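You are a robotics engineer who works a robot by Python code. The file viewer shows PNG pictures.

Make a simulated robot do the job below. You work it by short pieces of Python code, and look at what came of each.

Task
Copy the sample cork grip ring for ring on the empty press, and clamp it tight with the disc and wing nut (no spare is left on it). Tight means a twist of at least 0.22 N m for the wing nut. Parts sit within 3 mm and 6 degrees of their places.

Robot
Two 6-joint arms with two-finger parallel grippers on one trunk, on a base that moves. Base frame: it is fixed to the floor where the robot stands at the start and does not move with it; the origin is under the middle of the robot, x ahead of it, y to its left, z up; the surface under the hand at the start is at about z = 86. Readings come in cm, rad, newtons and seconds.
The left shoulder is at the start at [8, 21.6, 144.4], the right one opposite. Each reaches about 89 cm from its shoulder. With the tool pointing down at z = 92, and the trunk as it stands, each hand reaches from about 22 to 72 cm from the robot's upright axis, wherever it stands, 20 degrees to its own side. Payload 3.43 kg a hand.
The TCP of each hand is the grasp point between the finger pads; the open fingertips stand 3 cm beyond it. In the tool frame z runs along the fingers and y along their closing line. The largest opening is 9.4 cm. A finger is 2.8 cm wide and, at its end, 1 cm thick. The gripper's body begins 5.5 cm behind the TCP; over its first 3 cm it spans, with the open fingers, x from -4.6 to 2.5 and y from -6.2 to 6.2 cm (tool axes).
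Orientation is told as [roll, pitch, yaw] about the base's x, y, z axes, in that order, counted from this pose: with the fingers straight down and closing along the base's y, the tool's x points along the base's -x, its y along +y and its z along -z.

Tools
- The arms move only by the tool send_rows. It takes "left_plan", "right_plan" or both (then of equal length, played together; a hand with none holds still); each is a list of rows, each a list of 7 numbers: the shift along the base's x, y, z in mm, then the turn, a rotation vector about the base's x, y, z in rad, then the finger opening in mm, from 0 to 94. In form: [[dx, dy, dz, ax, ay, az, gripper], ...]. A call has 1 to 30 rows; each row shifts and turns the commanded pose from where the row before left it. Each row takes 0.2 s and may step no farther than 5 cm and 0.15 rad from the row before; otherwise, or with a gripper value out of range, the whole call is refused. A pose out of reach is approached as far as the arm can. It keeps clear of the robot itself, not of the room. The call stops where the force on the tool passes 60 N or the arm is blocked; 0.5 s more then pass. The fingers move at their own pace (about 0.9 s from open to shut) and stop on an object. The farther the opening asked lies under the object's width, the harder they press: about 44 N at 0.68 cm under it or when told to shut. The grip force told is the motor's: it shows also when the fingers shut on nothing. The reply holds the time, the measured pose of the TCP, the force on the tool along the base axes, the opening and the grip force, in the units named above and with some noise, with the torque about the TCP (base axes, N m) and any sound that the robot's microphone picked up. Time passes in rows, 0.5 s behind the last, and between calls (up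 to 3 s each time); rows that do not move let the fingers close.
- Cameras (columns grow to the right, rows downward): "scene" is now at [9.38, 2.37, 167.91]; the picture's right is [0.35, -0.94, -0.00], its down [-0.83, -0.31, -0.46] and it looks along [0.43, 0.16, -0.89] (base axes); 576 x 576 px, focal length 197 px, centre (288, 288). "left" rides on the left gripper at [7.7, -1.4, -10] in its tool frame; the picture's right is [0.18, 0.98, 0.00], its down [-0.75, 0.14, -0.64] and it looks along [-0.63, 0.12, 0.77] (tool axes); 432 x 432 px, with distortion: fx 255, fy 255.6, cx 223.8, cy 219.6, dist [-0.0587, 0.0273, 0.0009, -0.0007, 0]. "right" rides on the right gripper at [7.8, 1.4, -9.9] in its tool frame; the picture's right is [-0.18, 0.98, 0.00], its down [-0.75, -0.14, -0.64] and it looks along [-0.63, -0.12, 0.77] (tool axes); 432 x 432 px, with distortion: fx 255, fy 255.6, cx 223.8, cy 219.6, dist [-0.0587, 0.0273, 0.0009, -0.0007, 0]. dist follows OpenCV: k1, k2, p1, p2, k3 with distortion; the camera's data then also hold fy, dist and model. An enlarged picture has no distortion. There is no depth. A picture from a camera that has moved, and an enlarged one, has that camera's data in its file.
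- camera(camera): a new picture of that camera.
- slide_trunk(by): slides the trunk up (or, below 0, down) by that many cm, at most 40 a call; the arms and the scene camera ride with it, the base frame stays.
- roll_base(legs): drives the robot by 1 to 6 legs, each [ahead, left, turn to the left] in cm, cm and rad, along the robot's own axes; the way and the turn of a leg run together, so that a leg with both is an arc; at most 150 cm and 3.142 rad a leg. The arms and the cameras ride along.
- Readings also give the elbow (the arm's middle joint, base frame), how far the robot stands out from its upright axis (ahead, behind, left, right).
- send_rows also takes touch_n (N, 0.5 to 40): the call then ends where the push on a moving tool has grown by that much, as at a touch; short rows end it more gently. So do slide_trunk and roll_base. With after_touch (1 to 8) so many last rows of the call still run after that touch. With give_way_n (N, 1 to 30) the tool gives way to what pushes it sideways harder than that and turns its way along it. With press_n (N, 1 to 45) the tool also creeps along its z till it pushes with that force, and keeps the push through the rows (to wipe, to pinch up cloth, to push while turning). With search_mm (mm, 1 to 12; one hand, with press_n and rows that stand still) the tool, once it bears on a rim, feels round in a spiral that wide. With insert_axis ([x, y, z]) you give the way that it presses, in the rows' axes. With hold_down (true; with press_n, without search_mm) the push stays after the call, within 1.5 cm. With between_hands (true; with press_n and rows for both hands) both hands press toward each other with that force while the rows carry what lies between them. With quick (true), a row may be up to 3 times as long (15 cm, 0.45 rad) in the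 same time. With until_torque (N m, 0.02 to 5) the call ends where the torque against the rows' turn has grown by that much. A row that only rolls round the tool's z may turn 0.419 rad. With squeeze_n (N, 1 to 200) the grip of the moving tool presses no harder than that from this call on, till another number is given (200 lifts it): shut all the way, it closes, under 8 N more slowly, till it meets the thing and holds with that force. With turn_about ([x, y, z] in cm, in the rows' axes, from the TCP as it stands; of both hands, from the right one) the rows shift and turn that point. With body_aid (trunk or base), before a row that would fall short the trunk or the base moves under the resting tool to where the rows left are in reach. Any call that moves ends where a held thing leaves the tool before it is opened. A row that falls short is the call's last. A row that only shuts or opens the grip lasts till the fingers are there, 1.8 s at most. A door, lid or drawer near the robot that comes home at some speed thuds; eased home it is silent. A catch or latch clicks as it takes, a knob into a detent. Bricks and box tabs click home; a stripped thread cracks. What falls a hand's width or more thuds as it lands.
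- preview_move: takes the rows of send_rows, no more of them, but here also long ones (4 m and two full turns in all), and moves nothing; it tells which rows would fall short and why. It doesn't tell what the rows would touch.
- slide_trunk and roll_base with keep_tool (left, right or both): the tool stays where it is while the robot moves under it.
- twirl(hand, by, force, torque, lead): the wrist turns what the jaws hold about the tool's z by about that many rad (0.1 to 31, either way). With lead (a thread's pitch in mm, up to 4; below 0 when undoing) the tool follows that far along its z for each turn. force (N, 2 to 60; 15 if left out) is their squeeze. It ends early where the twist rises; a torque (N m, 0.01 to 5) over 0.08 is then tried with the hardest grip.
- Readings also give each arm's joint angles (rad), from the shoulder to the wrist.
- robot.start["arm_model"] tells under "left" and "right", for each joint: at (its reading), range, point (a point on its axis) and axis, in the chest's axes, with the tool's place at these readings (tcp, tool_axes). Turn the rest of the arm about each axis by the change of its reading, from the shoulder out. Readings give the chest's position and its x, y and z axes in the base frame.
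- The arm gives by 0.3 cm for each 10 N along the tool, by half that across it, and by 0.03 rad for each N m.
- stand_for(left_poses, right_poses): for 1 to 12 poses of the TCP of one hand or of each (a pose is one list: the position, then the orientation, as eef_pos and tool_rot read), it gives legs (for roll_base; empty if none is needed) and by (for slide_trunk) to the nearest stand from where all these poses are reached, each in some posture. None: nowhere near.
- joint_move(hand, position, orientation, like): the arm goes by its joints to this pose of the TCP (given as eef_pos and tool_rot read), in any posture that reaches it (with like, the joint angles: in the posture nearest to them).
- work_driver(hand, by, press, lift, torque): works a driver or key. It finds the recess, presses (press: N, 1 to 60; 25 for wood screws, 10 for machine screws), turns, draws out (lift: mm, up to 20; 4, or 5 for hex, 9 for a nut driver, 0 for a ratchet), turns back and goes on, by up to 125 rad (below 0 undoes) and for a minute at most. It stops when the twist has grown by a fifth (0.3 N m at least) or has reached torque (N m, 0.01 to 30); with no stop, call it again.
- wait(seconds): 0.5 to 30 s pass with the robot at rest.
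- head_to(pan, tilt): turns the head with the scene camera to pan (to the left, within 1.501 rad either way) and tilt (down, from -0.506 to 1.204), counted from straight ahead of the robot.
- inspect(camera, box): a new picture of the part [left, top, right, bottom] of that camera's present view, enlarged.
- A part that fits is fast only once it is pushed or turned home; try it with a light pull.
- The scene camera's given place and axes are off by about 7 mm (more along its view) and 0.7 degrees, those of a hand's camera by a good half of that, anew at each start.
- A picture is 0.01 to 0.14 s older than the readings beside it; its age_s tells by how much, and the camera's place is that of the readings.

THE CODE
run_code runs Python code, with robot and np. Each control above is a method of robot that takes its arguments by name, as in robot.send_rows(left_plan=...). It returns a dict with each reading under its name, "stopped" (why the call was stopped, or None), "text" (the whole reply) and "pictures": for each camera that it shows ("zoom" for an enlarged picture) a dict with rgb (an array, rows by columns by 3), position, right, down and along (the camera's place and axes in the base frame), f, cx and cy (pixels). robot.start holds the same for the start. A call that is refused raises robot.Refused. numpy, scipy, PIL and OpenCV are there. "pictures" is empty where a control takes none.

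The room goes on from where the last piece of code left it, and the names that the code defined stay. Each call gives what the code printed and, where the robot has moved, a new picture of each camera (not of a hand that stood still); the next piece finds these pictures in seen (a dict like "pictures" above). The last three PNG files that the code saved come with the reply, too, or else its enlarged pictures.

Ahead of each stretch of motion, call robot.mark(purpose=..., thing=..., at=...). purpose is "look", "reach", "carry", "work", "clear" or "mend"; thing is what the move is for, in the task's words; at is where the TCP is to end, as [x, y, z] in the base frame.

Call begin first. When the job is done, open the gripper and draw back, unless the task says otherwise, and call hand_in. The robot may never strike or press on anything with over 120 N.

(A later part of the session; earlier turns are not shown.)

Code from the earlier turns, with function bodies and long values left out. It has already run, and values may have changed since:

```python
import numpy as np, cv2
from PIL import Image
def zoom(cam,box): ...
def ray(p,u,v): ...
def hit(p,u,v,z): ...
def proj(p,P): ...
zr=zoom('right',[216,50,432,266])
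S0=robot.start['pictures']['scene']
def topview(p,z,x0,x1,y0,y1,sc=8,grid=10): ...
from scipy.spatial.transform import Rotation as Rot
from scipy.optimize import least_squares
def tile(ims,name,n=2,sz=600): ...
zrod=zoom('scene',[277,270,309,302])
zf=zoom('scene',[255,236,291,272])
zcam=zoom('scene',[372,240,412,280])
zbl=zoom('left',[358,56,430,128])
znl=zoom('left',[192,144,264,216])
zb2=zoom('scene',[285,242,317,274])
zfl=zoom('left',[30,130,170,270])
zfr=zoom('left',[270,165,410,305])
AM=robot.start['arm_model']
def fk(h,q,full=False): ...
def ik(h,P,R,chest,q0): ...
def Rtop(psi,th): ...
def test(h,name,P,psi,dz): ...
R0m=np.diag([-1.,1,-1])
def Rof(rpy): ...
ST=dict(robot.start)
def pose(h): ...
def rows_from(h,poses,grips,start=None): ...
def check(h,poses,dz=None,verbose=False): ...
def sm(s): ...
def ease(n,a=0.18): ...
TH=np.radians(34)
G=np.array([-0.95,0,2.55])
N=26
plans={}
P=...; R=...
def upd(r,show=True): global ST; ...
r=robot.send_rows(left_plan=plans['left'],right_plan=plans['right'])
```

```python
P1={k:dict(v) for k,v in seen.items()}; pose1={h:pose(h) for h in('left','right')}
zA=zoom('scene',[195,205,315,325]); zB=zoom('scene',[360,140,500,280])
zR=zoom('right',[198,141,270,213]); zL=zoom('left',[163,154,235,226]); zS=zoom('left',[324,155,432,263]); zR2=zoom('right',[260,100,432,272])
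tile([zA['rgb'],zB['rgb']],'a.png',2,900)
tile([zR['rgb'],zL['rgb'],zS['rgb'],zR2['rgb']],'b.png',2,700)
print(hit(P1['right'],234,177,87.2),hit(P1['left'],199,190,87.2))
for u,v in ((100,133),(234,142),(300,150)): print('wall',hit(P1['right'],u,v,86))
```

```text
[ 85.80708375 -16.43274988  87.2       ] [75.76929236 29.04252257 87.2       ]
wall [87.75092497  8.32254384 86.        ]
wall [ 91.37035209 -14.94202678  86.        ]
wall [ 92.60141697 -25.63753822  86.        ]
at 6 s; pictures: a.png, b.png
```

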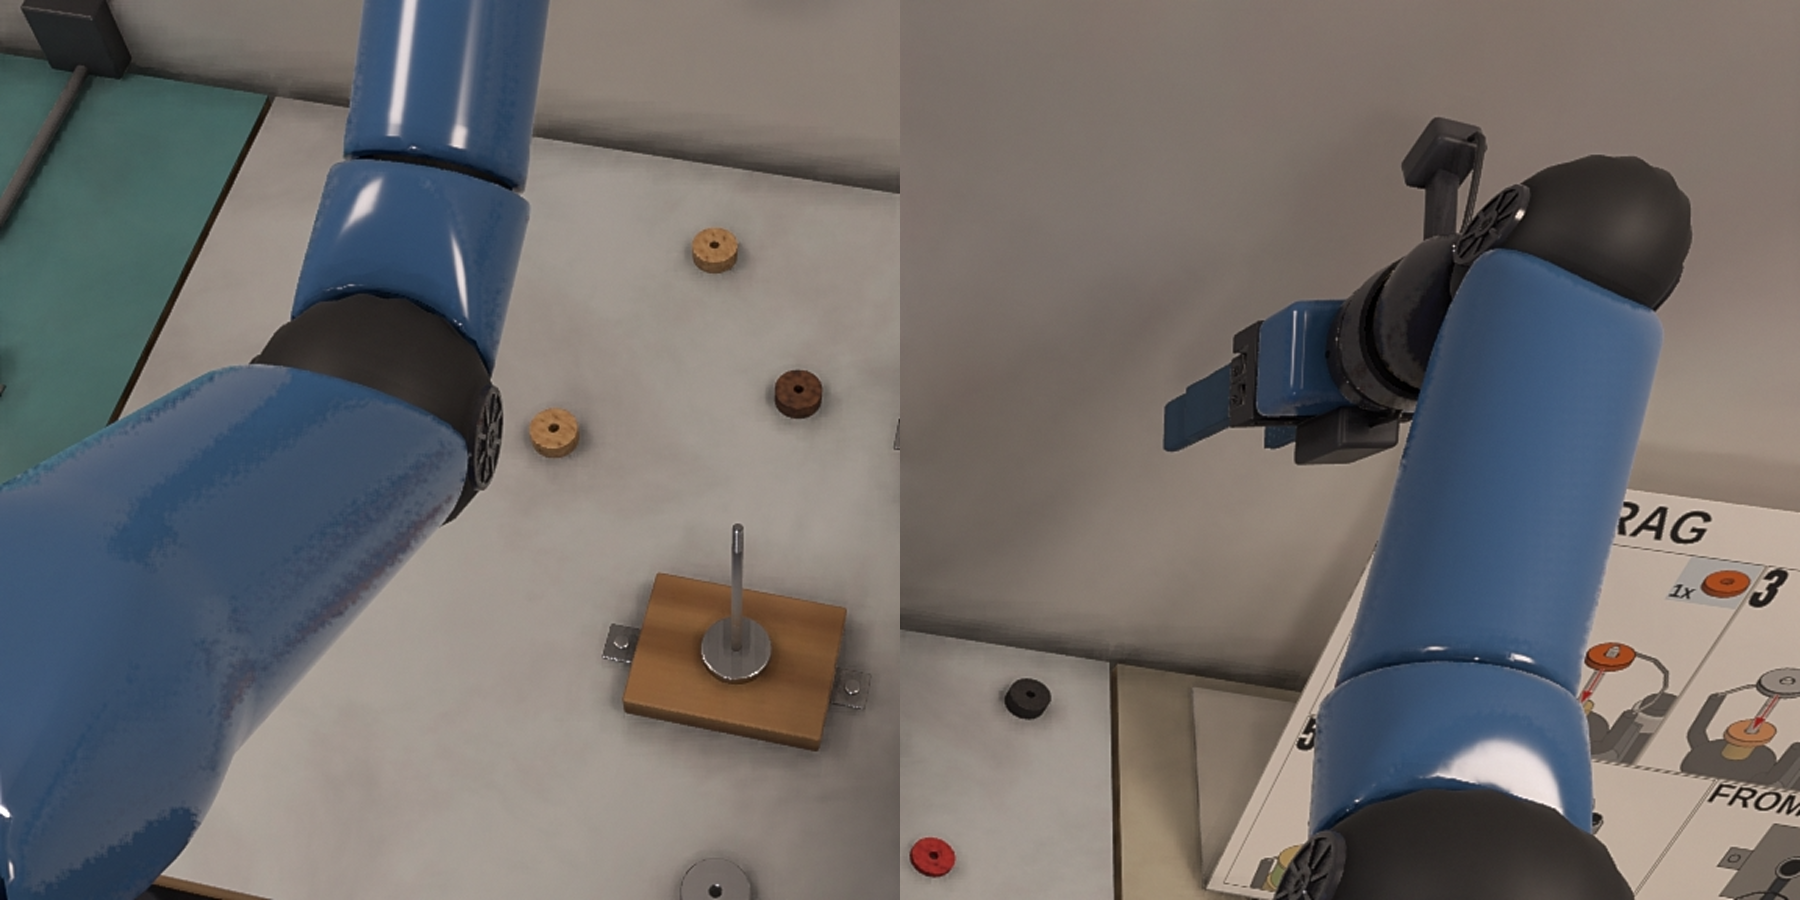

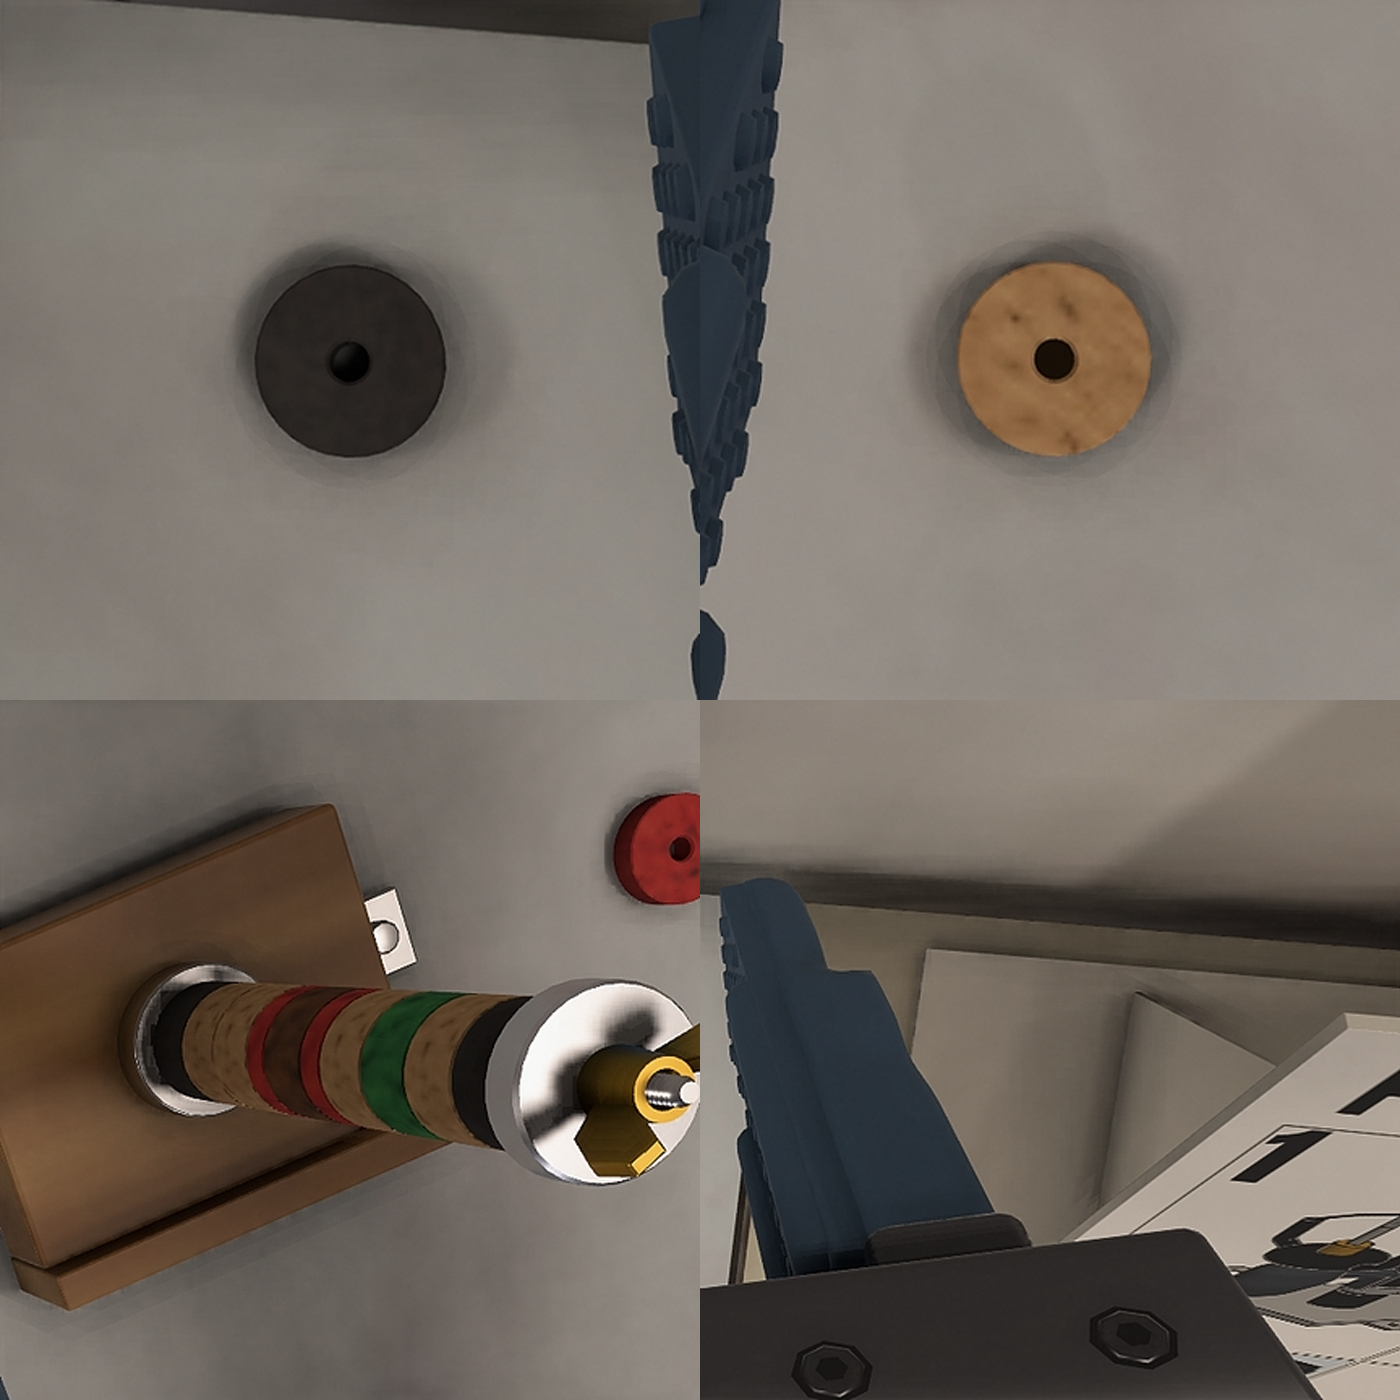

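```python
def tri(obs):
    A=np.zeros((3,3));b=np.zeros(3)
    for o,d in obs:
        M=np.eye(3)-np.outer(d,d);A+=M;b+=M@o
    return np.linalg.solve(A,b)
print('sign foot',hit(zB,308*.64,888*.64,86.5),'top',tri([ray(S0,441,212),ray(zR2,645*432/700,314*432/700)]))
robot.mark(purpose='reach',thing='black ring and natural ring',at=[83.1,-18.5,94.2])
r=upd(robot.slide_trunk(by=-22)); print(r['left_elbow'],r['right_elbow'])
```

```text
sign foot [ 74.13295224 -34.60701978  86.5       ] top [ 87.66309017 -30.48003352 113.13887603]
t 8.8 stopped None chest [-0.03, -0.04, 122.68]
  left [74.2, 28.38, 94.36] [-0.001, 0.594, 2.743] F [-1.1, -0.8, -0.7] w 5.01 0.0
  right [82.96, -18.53, 94.2] [-0.002, 0.592, -2.744] F [1.1, 0.6, 0.5] w 4.99 0.1
[34.89, 26.79, 98.57] [40.67, -22.18, 106.6]
at 9 s; pictures: scene, right, left
```

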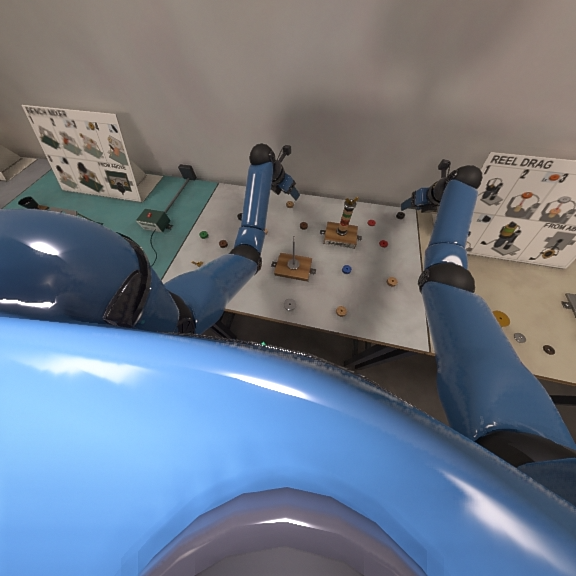

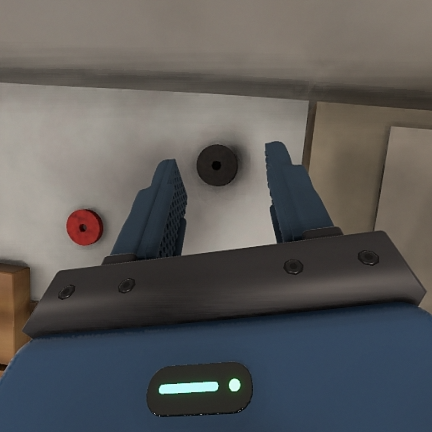

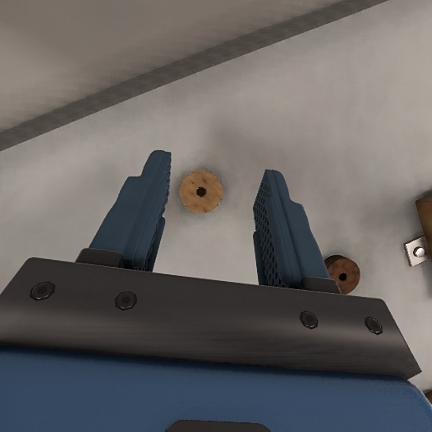

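```python
P2={k:dict(v) for k,v in seen.items()}; pose2={h:pose(h) for h in('left','right')}
zR_2=zoom('right',[181,129,253,201]); zL_2=zoom('left',[165,155,237,227])
fR=zoom('right',[150,125,300,275]); fL=zoom('left',[140,135,290,285])
tile([fL['rgb'],fR['rgb']],'a.png',2,864)
zA2=zoom('scene',[185,180,285,280]); zrod2=zoom('scene',[268,230,320,282])
tile([zA2['rgb'],zrod2['rgb']],'b.png',2,864)
def sample(p,Pts):
    d=Pts-p['position']; x,y,w=d@p['right'],d@p['down'],d@p['along']
    u=(p['cx']+p['f']*x/w).astype('f4'); v=(p['cy']+p['f']*y/w).astype('f4')
    return cv2.remap(p['rgb'].astype('f4'),u,v,cv2.INTER_LINEAR,borderMode=cv2.BORDER_REPLICATE)
def fitcirc(p,c,z,r0,dr,angs=None,it=3,sign=0):
    c=np.array(c[:2],float)
    angs=np.linspace(0,2*np.pi,120,endpoint=False) if angs is None else angs
    for k in range(it):
        rs=np.linspace(r0-dr,r0+dr,81)
        Pts=np.stack([c[0]+np.outer(np.cos(angs),rs),c[1]+np.outer(np.sin(angs),rs),np.full((len(angs),81),z)],-1)
        I=cv2.GaussianBlur(sample(p,Pts),(0,0),sigmaX=1.2,sigmaY=0.6)
        g=np.gradient(I,axis=1)
        g=np.linalg.norm(g,axis=2) if sign==0 else sign*g.sum(2)
        rr=rs[g[:,2:-2].argmax(1)+2]; E=c+np.c_[np.cos(angs),np.sin(angs)]*rr[:,None]
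        s=least_squares(lambda x:np.linalg.norm(E-x[:2],axis=1)-x[2],[*c,r0],loss='cauchy',f_scale=0.015)
        c=s.x[:2]; r0=s.x[2]; dr=max(dr*0.5,min(dr,0.08))
    return c,r0,float(np.mean(np.abs(s.fun)<0.025))
for nm,a,b in(('R',zR,zR_2),('L',zL,zL_2)):
    for z in (87.0,87.3,87.6):
        o=[]
        for p in (a,b):
            c=hit(p,216,218,z); c,rad,q=fitcirc(p,c,z,1.6,0.35); c2,r2,q2=fitcirc(p,c,z,0.33,0.1,sign=1)
            o.append((c.round(2),round(rad,3),round(q,2),c2.round(2),round(r2,3)))
        print(nm,z,o)
print(zR['position'],zR_2['position'],zL['position'],zL_2['position'])
```

```text
R 87.0 [(array([ 85.66, -16.47]), np.float64(1.603), 1.0, array([ 85.66, -16.46]), np.float64(0.338)), (array([ 85.78, -16.65]), np.float64(1.621), 0.72, array([ 85.78, -16.61]), np.float64(0.339))]
R 87.3 [(array([ 85.65, -16.49]), np.float64(1.592), 1.0, array([ 85.65, -16.48]), np.float64(0.335)), (array([ 85.76, -16.69]), np.float64(1.596), 0.74, array([ 85.76, -16.66]), np.float64(0.334))]
R 87.6 [(array([ 85.64, -16.51]), np.float64(1.58), 1.0, array([ 85.64, -16.5 ]), np.float64(0.332)), (array([ 85.74, -16.74]), np.float64(1.572), 0.75, array([ 85.74, -16.7 ]), np.float64(0.329))]
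L 87.0 [(array([75.64, 29.03]), np.float64(1.608), 0.97, array([75.65, 29.03]), np.float64(0.339)), (array([75.34, 29.02]), np.float64(1.637), 0.97, array([75.33, 29.02]), np.float64(0.344))]
L 87.3 [(array([75.64, 29.03]), np.float64(1.597), 0.94, array([75.65, 29.04]), np.float64(0.336)), (array([75.34, 29.02]), np.float64(1.612), 0.97, array([75.34, 29.02]), np.float64(0.339))]
L 87.6 [(array([75.64, 29.03]), np.float64(1.584), 0.97, array([75.65, 29.04]), np.float64(0.334)), (array([75.34, 29.02]), np.float64(1.587), 0.97, array([75.34, 29.03]), np.float64(0.334))]
[ 84.36 -19.53 128.78] [ 84.5  -19.64 106.82] [ 75.7   29.34 128.74] [ 75.46  29.29 106.79]
at 9 s; pictures: a.png, b.png
```

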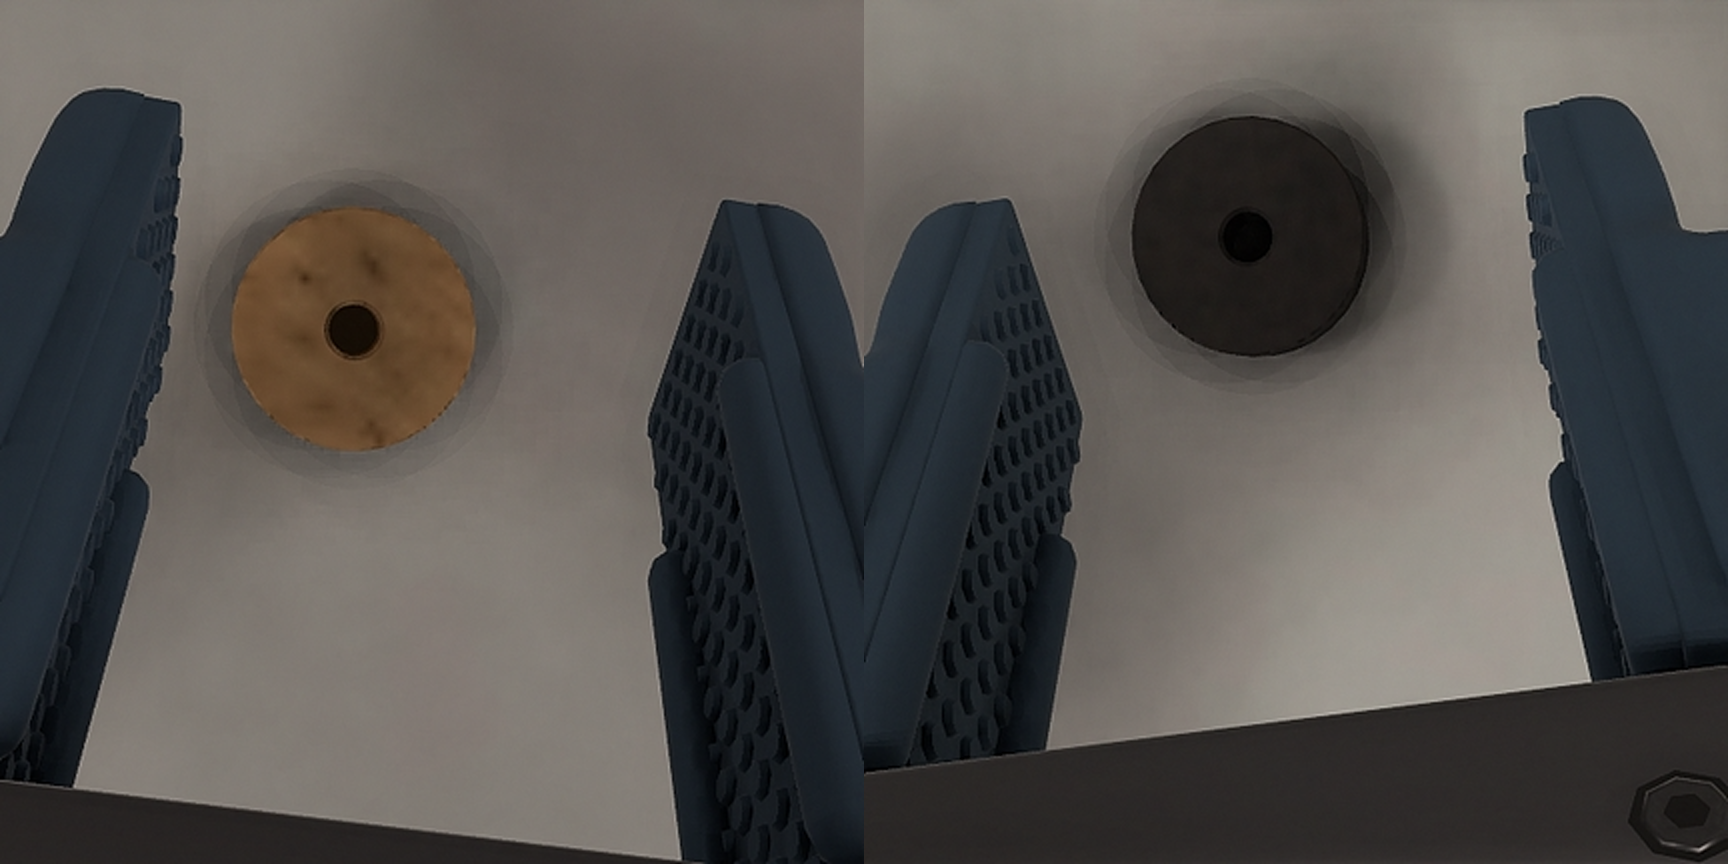

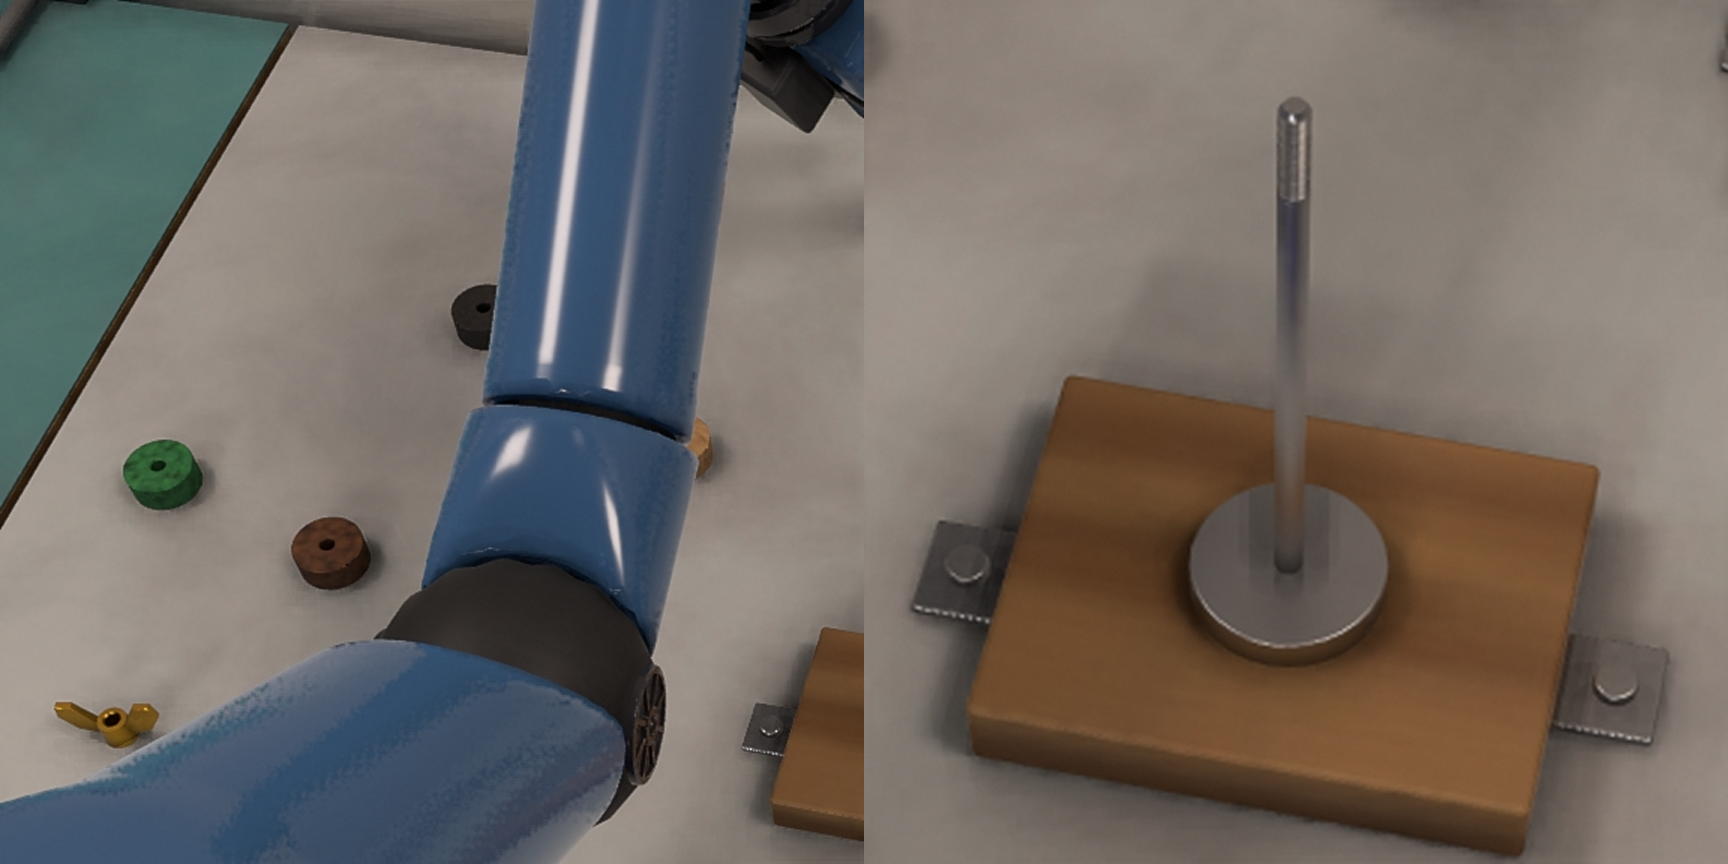

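```python
for i in range(5):
    r=robot.inspect(camera='right',box=[181,129,253,201]); p=r['pictures']['zoom']
    c,rad,q=fitcirc(p,hit(p,216,218,87.3),87.3,0.33,0.1,sign=1)
    print(r.get('time'),r.get('right_eef_pos'),r.get('right_tool_rot'),p['position'],p['along'],p['right'],c.round(3),proj(p,[*c,87.3]).round(2))
print(r['text'])
r=robot.camera(camera='left'); print(r['text'], r.keys())
Image.fromarray(p['rgb']).save('a.png')
```

```text
None None None [ 84.5  -19.64 106.82] [-0.1328  0.0729 -0.9885] [ 0.2416 -0.9648 -0.1036] [ 85.758 -16.657] [213.26 219.3 ]
None None None [ 84.5  -19.64 106.82] [-0.1328  0.0729 -0.9885] [ 0.2416 -0.9648 -0.1036] [ 85.758 -16.657] [213.23 219.31]
None None None [ 84.5  -19.64 106.82] [-0.1328  0.0729 -0.9885] [ 0.2416 -0.9648 -0.1036] [ 85.758 -16.657] [213.22 219.31]
None None None [ 84.5  -19.64 106.82] [-0.1328  0.0729 -0.9885] [ 0.2416 -0.9648 -0.1036] [ 85.758 -16.657] [213.25 219.3 ]
None None None [ 84.5  -19.64 106.82] [-0.1328  0.0729 -0.9885] [ 0.2416 -0.9648 -0.1036] [ 85.758 -16.656] [213.22 219.3 ]
5.95 times; it has an f, cx and cy of its own
taken dict_keys(['stopped', 'text', 'taken', 'pictures'])
at 9 s; pictures: a.png
```

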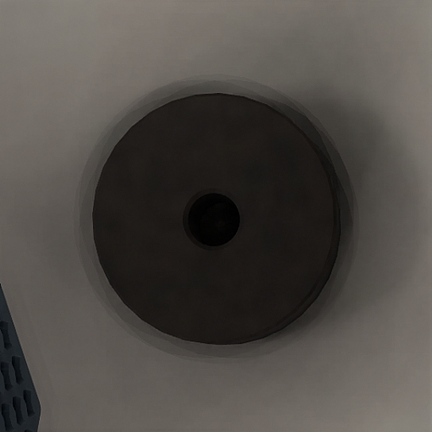

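```python
pose0={h:(np.array(robot.start[h+'_eef_pos']),Rof(robot.start[h+'_tool_rot'])) for h in('left','right')}
def Rc(p): return np.c_[p['right'],p['down'],p['along']]
for h in('left','right'):
    for (P,R),p in ((pose0[h],robot.start['pictures'][h]),(pose1[h],P1[h]),(pose2[h],P2[h])):
        print(h,(R.T@(p['position']-P)).round(2),(R.T@p['along']).round(4),(R.T@p['right']).round(4),p['position'])
print(P1['scene']['position'],P2['scene']['position'],P1['scene']['along'],P2['scene']['along'])
def crop(p,u,v,s=30): 
    return cv2.resize(p['rgb'][v-s:v+s,u-s:u+s],(600,600),interpolation=cv2.INTER_CUBIC)
tile([(np.clip(crop(p,u,v)*1.6,0,255)).astype('u1') for p,u,v in((fL,90,52),(fL,362,100),(fL,325,208),(fR,72,99),(fR,331,55),(fR,108,209))],'a.png',3)
```

```text
left [ 7.76 -1.47 -9.94] [-0.6296  0.1189  0.7678] [1.865e-01 9.824e-01 8.000e-04] [ 43.3   29.21 109.89]
left [  7.79  -1.48 -10.  ] [-0.6298  0.1194  0.7676] [0.1887 0.9821 0.002 ] [ 75.7   29.34 128.74]
left [ 7.63 -1.34 -9.85] [-0.6314  0.1186  0.7664] [ 1.836e-01  9.831e-01 -7.000e-04] [ 75.46  29.29 106.79]
right [ 7.66  1.54 -9.88] [-0.6298 -0.1187  0.7677] [-1.857e-01  9.826e-01 -3.000e-04] [ 54.64 -19.15 109.84]
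right [ 7.62  1.41 -9.99] [-0.6317 -0.1169  0.7664] [-1.827e-01  9.832e-01 -6.000e-04] [ 84.36 -19.53 128.78]
right [ 7.86  1.6  -9.92] [-0.6298 -0.1171  0.7679] [-1.830e-01  9.831e-01 -2.000e-04] [ 84.5  -19.64 106.82]
[  9.38   2.37 167.78] [  9.32   2.36 146.13] [ 0.434   0.1616 -0.8863] [ 0.4344  0.1617 -0.8861]
at 9 s; pictures: a.png
```

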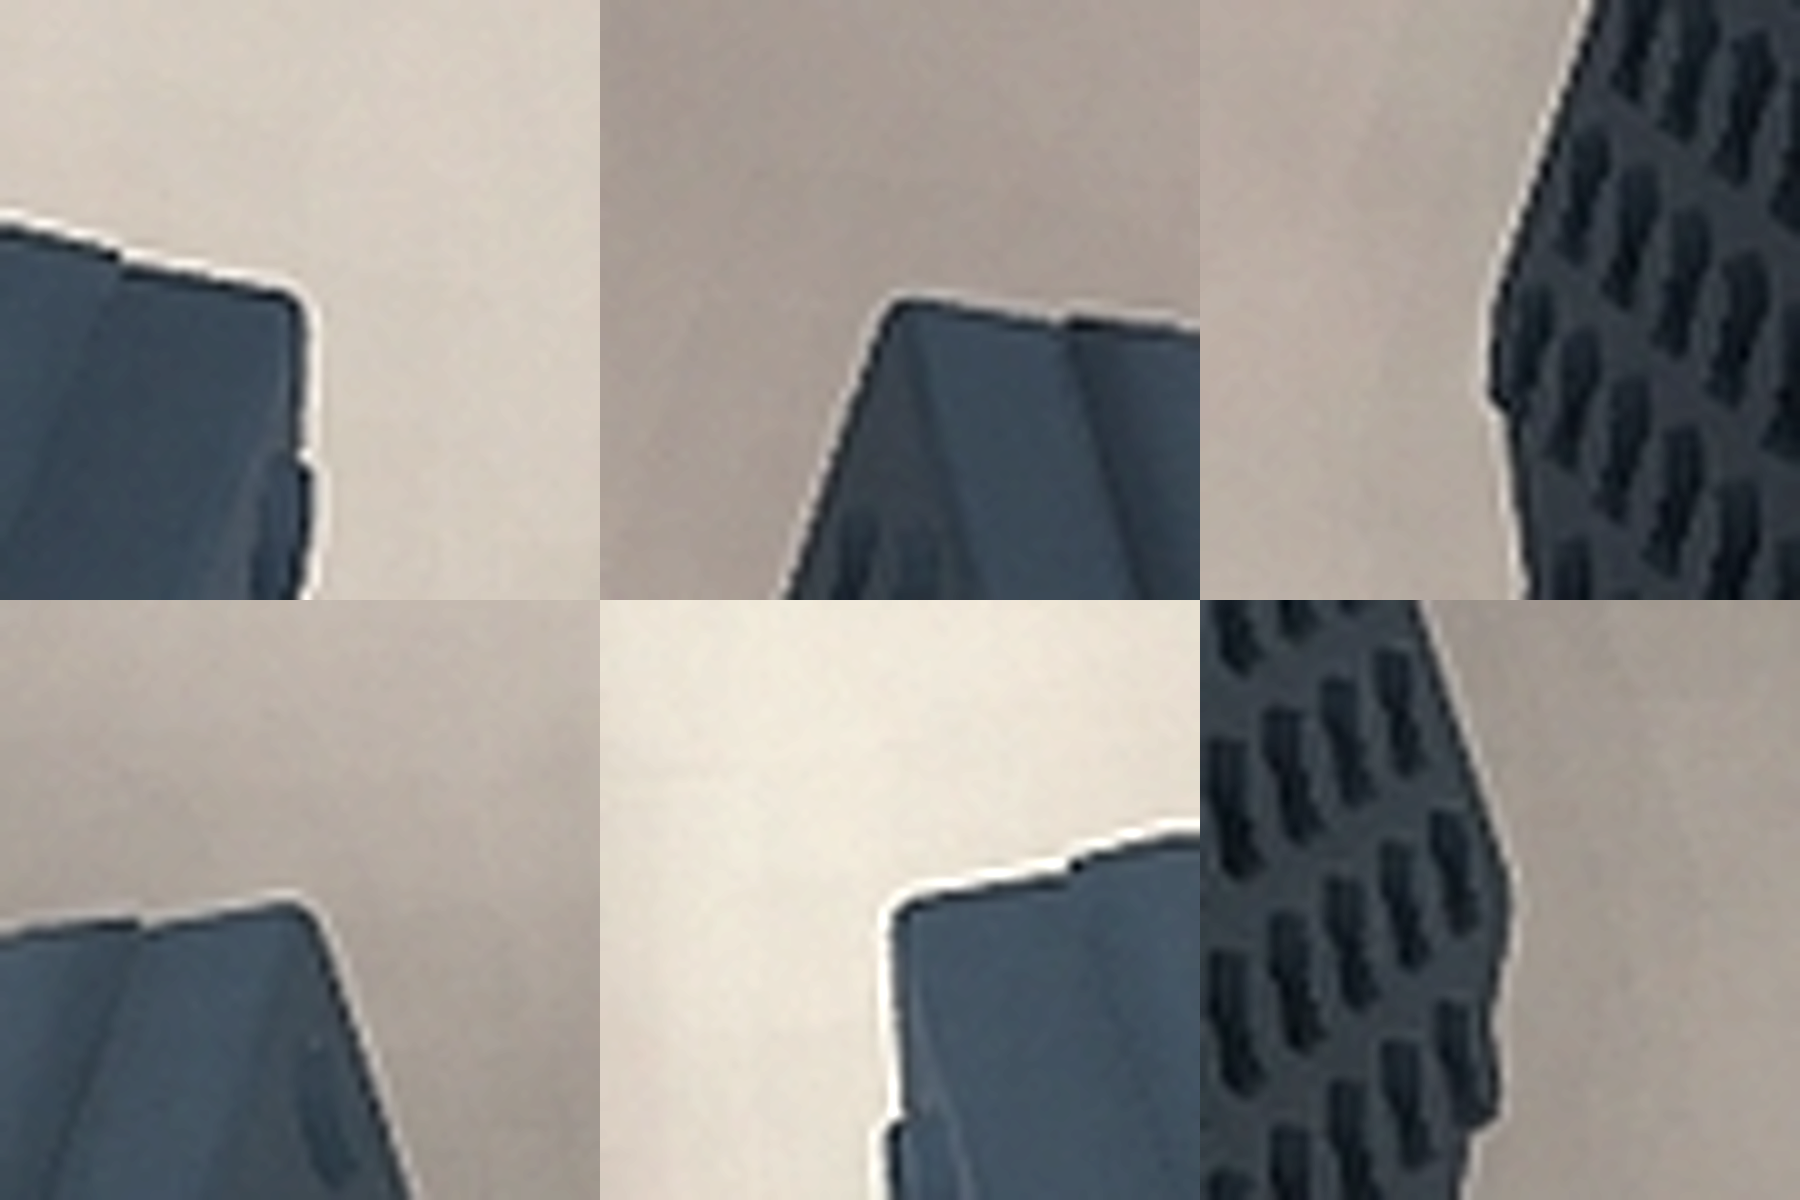

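```python
def orth(M):
    U,_,V=np.linalg.svd(M); return U@V
NOM={}
for h in('left','right'):
    L=[(pose0[h],robot.start['pictures'][h]),(pose1[h],P1[h]),(pose2[h],P2[h])]
    NOM[h]=(np.mean([R.T@(p['position']-P) for (P,R),p in L],0),orth(np.mean([R.T@Rc(p) for (P,R),p in L],0)))
k=432/800
obs={'left':[(zfl,571*k-.5,97*k-.5,1,-1,9.42),(zfl,583*k-.5,340*k-.5,-1,-1,9.42),(zfr,184*k-.5,71*k-.5,1,1,9.42),(zfr,90*k-.5,275*k-.5,-1,1,9.42),
             (fL,90,51.3,1,-1,5.01),(fL,360.5,99.3,1,1,5.01),(fL,323.5,209.5,-1,1,5.01)],
     'right':[(fR,72.5,98.5,1,-1,4.99),(fR,329.7,55.3,1,1,4.99),(fR,108.7,207.5,-1,-1,4.99),(zr,174,178,1,1,9.42),(zr,172,264,-1,1,9.42)]}
def res(x):
    a,dl=x[12:14]; out=[]
    for i,h in enumerate(('left','right')):
        t=NOM[h][0]+x[6*i:6*i+3]; C=Rot.from_rotvec(x[6*i+3:6*i+6]).as_matrix()@NOM[h][1]
        for p,u,v,sx,sy,w in obs[h]:
            d=C.T@(np.array([sx*a,sy*(w/2+dl),3])-t)
            out+= [(d[0]/d[2]-(u-p['cx'])/p['f'])/0.0015,(d[1]/d[2]-(v-p['cy'])/p['f'])/0.0015]
        out+=list(x[6*i:6*i+3]/0.25)+list(x[6*i+3:6*i+6]/0.004)
    return np.array(out)
s=least_squares(res,np.r_[np.zeros(12),1.35,0.1]); print(s.x.round(4)); print(s.fun.round(1))
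CAM={h:(NOM[h][0]+s.x[6*i:6*i+3],Rot.from_rotvec(s.x[6*i+3:6*i+6]).as_matrix()@NOM[h][1]) for i,h in enumerate(('left','right'))}
print(CAM)
def recam(p,h,PR):
    P,R=PR; q=dict(p); C=R@CAM[h][1]; q['position']=P+R@CAM[h][0]; q['right'],q['down'],q['along']=C.T; return q
CMD={}
for h,tg,ps in(('right',[83.5,-18.5,113.6],0.4),('left',[75,28,113.6],-0.4)):
    CMD[h]=(np.array(tg)-Rtop(ps,TH)@G-[0,0,22],Rtop(ps,TH)); print(h,CMD[h][0],pose1[h][0],pose2[h][0])
for h,a,b in(('right',zR,zR_2),('left',zL,zL_2)):
    for z in(87.2,87.5):
        o=[]
        for p,dz in((a,21.96),(b,0)):
            p=recam(p,h,(CMD[h][0]+[0,0,dz],CMD[h][1])); c,rad,q=fitcirc(p,hit(p,216,218,z),z,1.6,0.35); c2,r2,q2=fitcirc(p,c,z,0.33,0.1,sign=1); o+=[c2.round(2),round(rad,3)]
        print(h,z,o)
```

```text
[-7.8000e-03  4.5650e-01  2.8490e-01 -3.0000e-04 -9.0000e-04 -3.4000e-03
 -2.2810e-01 -7.4800e-02 -5.5780e-01  4.7000e-03 -1.0000e-03 -6.3000e-03
  1.3779e+00  1.0130e-01]
[-0.1  0.5  0.   0.4 -0.5 -0.4  0.2  0.9  0.5 -0.4 -0.  -0.7 -0.  -0.1
 -0.   1.8  1.1 -0.1 -0.2 -0.9 -0.3  0.2 -0.1  0.2 -0.   1.4  0.4  0.6
 -0.  -2.2 -0.9 -0.3 -2.2  1.2 -0.2 -1.6]
{'left': (array([ 7.7169023 , -0.9707545 , -9.64633329]), array([[ 1.89607584e-01, -7.52644470e-01, -6.30535698e-01],
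       [ 9.81859768e-01,  1.45736449e-01,  1.21294204e-01],
       [ 6.00621625e-04, -6.42095935e-01,  7.66624060e-01]])), 'right': (array([  7.48645157,   1.44148058, -10.48884209]), array([[-0.17756677, -0.75444811, -0.63188455],
       [ 0.98410003, -0.1334227 , -0.11724128],
       [ 0.00414472, -0.64265576,  0.76614385]]))}
right [ 82.91203499 -18.74858762  94.24527907] [ 83.11 -18.5  116.24] [ 82.96 -18.53  94.2 ]
left [74.41203499 28.24858762 94.24527907] [ 74.32  28.33 116.09] [74.2  28.38 94.36]
right 87.2 [array([ 85.16, -16.85]), np.float64(1.608), array([ 85.04, -16.91]), np.float64(1.628)]
right 87.5 [array([ 85.15, -16.87]), np.float64(1.596), array([ 85.03, -16.95]), np.float64(1.603)]
left 87.2 [array([75.63, 28.34]), np.float64(1.591), array([75.56, 28.43]), np.float64(1.601)]
left 87.5 [array([75.63, 28.34]), np.float64(1.58), array([75.56, 28.44]), np.float64(1.576)]
at 9 s; pictures: none, as the robot has not moved
```

```python
CN=np.array([-1.38,0,3.0])   # lowest fingertip corner, tool frame
FW=0.2
def fwd(psi): return np.array([np.cos(psi),np.sin(psi),0])
def gp(xy,zc,psi,fw=FW):
    R=Rtop(psi,TH); return (np.array([xy[0],xy[1],zc])-fw*fwd(psi)-R@CN,R)
def send(paths,show=True,**kw):
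    # paths: hand -> (poses,grips)
    n=max(len(v[0]) for v in paths.values()); pl={}; ends={}
    for h,(ps,gs) in paths.items():
        ps=list(ps); gs=list(np.broadcast_to(gs,len(ps)))
        ps+= [ps[-1]]*(n-len(ps)); gs+=[gs[-1]]*(n-len(gs))
        pl[h+'_plan']=rows_from(h,ps,gs,CMD[h]); ends[h]=ps[-1]
    r=robot.send_rows(**pl,**kw); upd(r,show)
    for h in paths:
        CMD[h]=ends[h] if not r['stopped'] else (pose(h)[0],ends[h][1])
        if show: print('  ',h,'meas-cmd',(pose(h)[0]-CMD[h][0]).round(2),Rot.from_matrix(pose(h)[1]@CMD[h][1].T).as_rotvec().round(3))
    return r
def down_path(h,end,n=5):
    P,R=CMD[h]; T,R1=end; rv=Rot.from_matrix(R1@R.T).as_rotvec()
    return [(P+(T-P)*np.array([sm(s/0.65),sm(s/0.65),s]),Rot.from_rotvec(rv*sm(s/0.65)).as_matrix()@R) for s in ease(n,0.3)]
pR=down_path('right',gp([85.0,-16.95],87.0,0.4),6); pL=down_path('left',gp([75.55,28.45],87.0,-0.4),6)
check('right',pR);check('left',pL)
robot.mark(purpose='reach',thing='black ring and natural ring',at=list(pR[-1][0]))
r=send({'right':(pR,50),'left':(pL,50)})
def ringview(h,z,show=None,guess=None):
    box={'right':[162,135,282,255],'left':[156,138,276,258]}[h]
    p=recam(zoom(h,box),h,CMD[h]); 
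    c=hit(p,216,216,z) if guess is None else guess
    c,rad,q=fitcirc(p,c,z,1.59,0.5,it=4); c2,r2,q2=fitcirc(p,c,z,0.335,0.1,sign=1)
    P,R=CMD[h]; zc=(P+R@CN); zt=p['position'][2]-(p['position'][2]-z)*1.5875/rad
    f=R[:,0]*[1,1,0]; f/=np.linalg.norm(f); d=np.r_[c2,0]-zc*[1,1,0]
    print(h,'outer',c.round(3),round(rad,3),round(q,2),'hole',c2.round(3),round(r2,3),round(q2,2),'ztop %.2f'%zt,'corner z %.2f'%zc[2],'fwd %.2f lat %.2f'%(d@f,d@np.cross([0,0,1],f)))
    return p,c,c2
a=ringview('right',87.6);b=ringview('left',87.45); tile([a[0]['rgb'],b[0]['rgb']],'a.png',2,700)
```

```text
right margin (np.float64(0.29), 'j7', 0) err 0.00 min elbow z 107 end q [ 0.    1.1   0.    0.52  0.25 -1.08  2.68]
left margin (np.float64(0.37), 'j7', 0) err 0.00 min elbow z 98 end q [ 0.2   0.73  0.    1.24  0.32 -1.47  2.59]
t 10.6 stopped None chest [0.01, -0.03, 122.68]
  left [74.69, 28.8, 90.07] [-0.001, 0.591, 2.744] F [0.5, -0.2, -0.5] w 5.01 0.1
  right [84.53, -17.06, 90.17] [-0.002, 0.592, -2.744] F [-0.1, 0.0, 0.2] w 4.99 0.1
   right meas-cmd [ 0.21  0.18 -0.09] [ 0.001  0.002 -0.001]
   left meas-cmd [-0.18  0.06 -0.19] [0.002 0.002 0.003]
right outer [ 84.991 -16.997] 1.575 0.84 hole [ 84.99  -16.999] 0.334 0.96 ztop 87.48 corner z 87.00 fwd 0.17 lat -0.04
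left outer [75.478 28.428] 1.58 0.73 hole [75.478 28.428] 0.338 0.63 ztop 87.37 corner z 87.00 fwd 0.14 lat -0.05
at 11 s; pictures: scene, right, left, a.png
```

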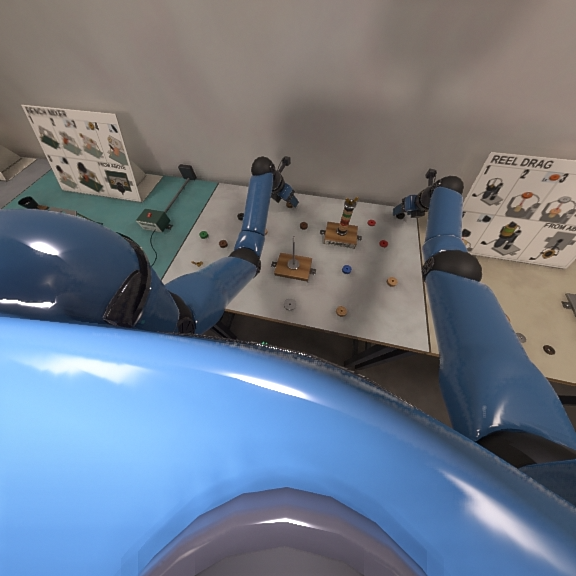

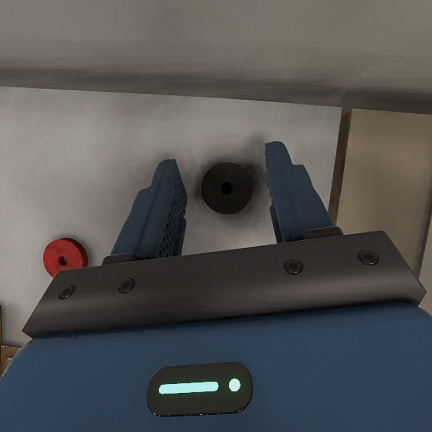

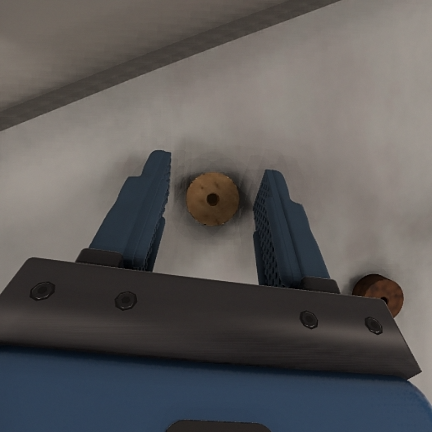

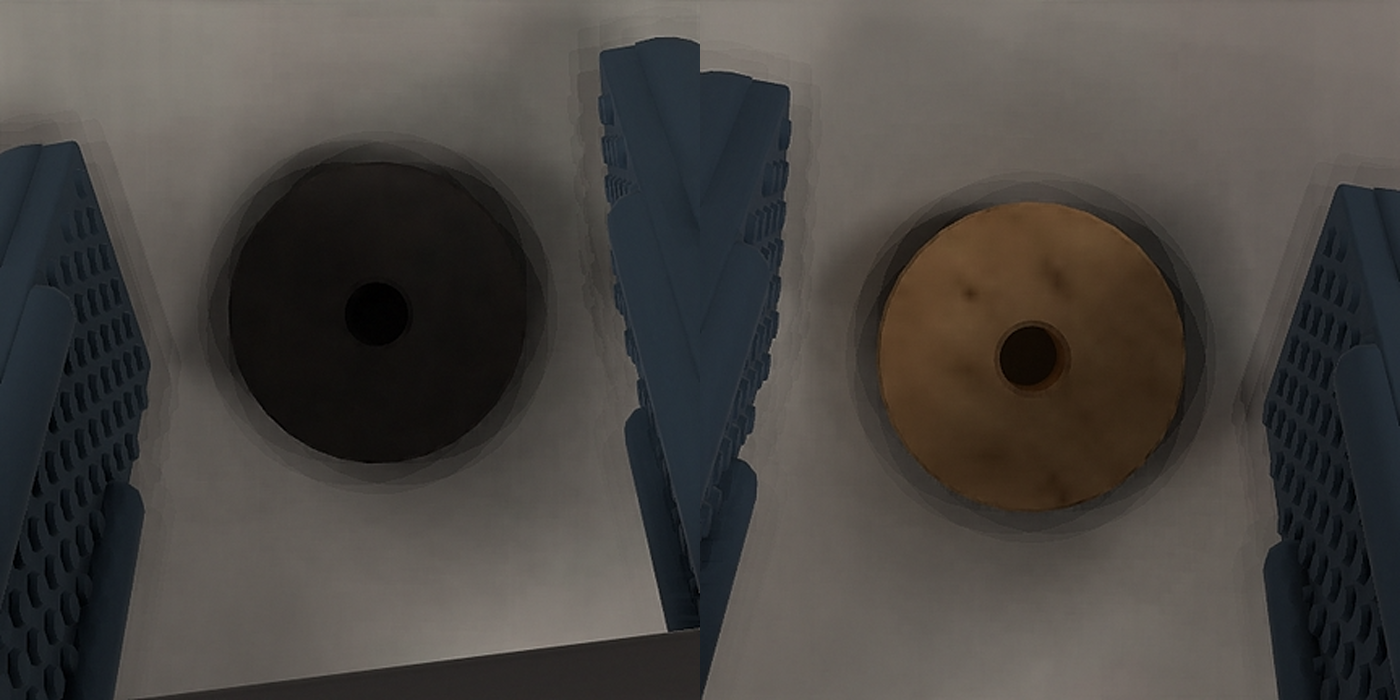

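```python
eR=gp(a[2],86.33,0.4); eL=gp(b[2],86.22,-0.4)
def lin(h,end,n):
    P,R=CMD[h]; T,R1=end; rv=Rot.from_matrix(R1@R.T).as_rotvec()
    return [(P+(T-P)*s,Rot.from_rotvec(rv*s).as_matrix()@R) for s in np.arange(1,n+1)/n]
robot.mark(purpose='reach',thing='black ring and natural ring',at=list(eR[0]))
r=send({'right':(lin('right',eR,2),[45,42]),'left':(lin('left',eL,2),[45,42])},touch_n=4)
if not r['stopped']:
    r=send({'right':([CMD['right']],0),'left':([CMD['left']],0)},squeeze_n=20)
print(r['text'])
a=ringview('right',87.5);b=ringview('left',87.4); tile([a[0]['rgb'],b[0]['rgb']],'a.png',2,700)
```

```text
t 11.5 stopped None chest [-0.07, 0.03, 122.46]
  left [74.62, 28.77, 89.48] [-0.001, 0.591, 2.744] F [-0.5, -0.1, 0.2] w 4.25 0.0
  right [84.55, -17.17, 89.36] [-0.002, 0.589, -2.744] F [-0.1, 0.4, -0.4] w 4.2 0.1
   right meas-cmd [ 0.24  0.11 -0.23] [-0.     0.005 -0.001]
   left meas-cmd [-0.18  0.06  0.  ] [0.002 0.002 0.003]
t 12.8 stopped None chest [-0.1, 0.03, 122.47]
  left [74.58, 28.78, 89.49] [-0.001, 0.591, 2.744] F [-0.5, 0.3, 0.5] w 3.08 16.2
  right [84.57, -17.14, 89.39] [-0.002, 0.589, -2.744] F [-0.2, -0.6, 0.4] w 3.07 16.8
   right meas-cmd [ 0.26  0.14 -0.2 ] [-0.     0.005 -0.001]
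   left meas-cmd [-0.22  0.07  0.01] [0.002 0.002 0.003]
time: 12.8
left_eef_pos: [74.58, 28.78, 89.49]
left_tool_rot: [-0.001, 0.591, 2.744]
left_force: [-0.5, 0.3, 0.5]
left_mean force: [-0.03, -0.01, 0.1]
left_torque: [-0.02, 0.05, 0.01]
left_grip_width: 3.08
left_gripper_force: 16.2
left_joint angles: [0.206, 0.716, 0.0, 1.253, 0.323, -1.468, 2.588]
left_elbow: [33.76, 27.0, 97.67]
right_eef_pos: [84.57, -17.14, 89.39]
right_tool_rot: [-0.002, 0.589, -2.744]
right_force: [-0.2, -0.6, 0.4]
right_mean force: [0.0, 0.1, 0.01]
right_torque: [0.01, 0.01, -0.01]
right_grip_width: 3.07
right_gripper_force: 16.8
right_joint angles: [0.0, 1.117, 0.0, 0.459, 0.255, -1.038, 2.676]
right_elbow: [42.31, -21.76, 110.02]
left joints allow a turn about the tool's z of: [5.585, -0.349]
right joints allow a turn about the tool's z of: [0.175, -5.585]
trunk travel left (down, up): [-55.5, 28.5]
robot x, y, heading: [-0.39, 0.01, -0.003]
stands out: [88.0, 33.2, 38.5, 30.4]
chest position: [-0.1, 0.03, 122.47]
chest axes: [[1.0, 0.0, -0.0002], [0.0, 1.0, 0.0], [0.0002, 0.0, 1.0]]
head pan, tilt: [0.356, 1.089]
right outer [ 85.004 -17.023] 1.587 0.68 hole [ 85.003 -17.026] 0.337 0.98 ztop 87.50 corner z 86.33 fwd 0.20 lat -0.03
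left outer [75.387 28.247] 1.71 0.47 hole [75.446 28.217] 0.351 0.38 ztop 88.43 corner z 86.22 fwd 0.25 lat -0.21
at 13 s; pictures: scene, right, left, a.png
```

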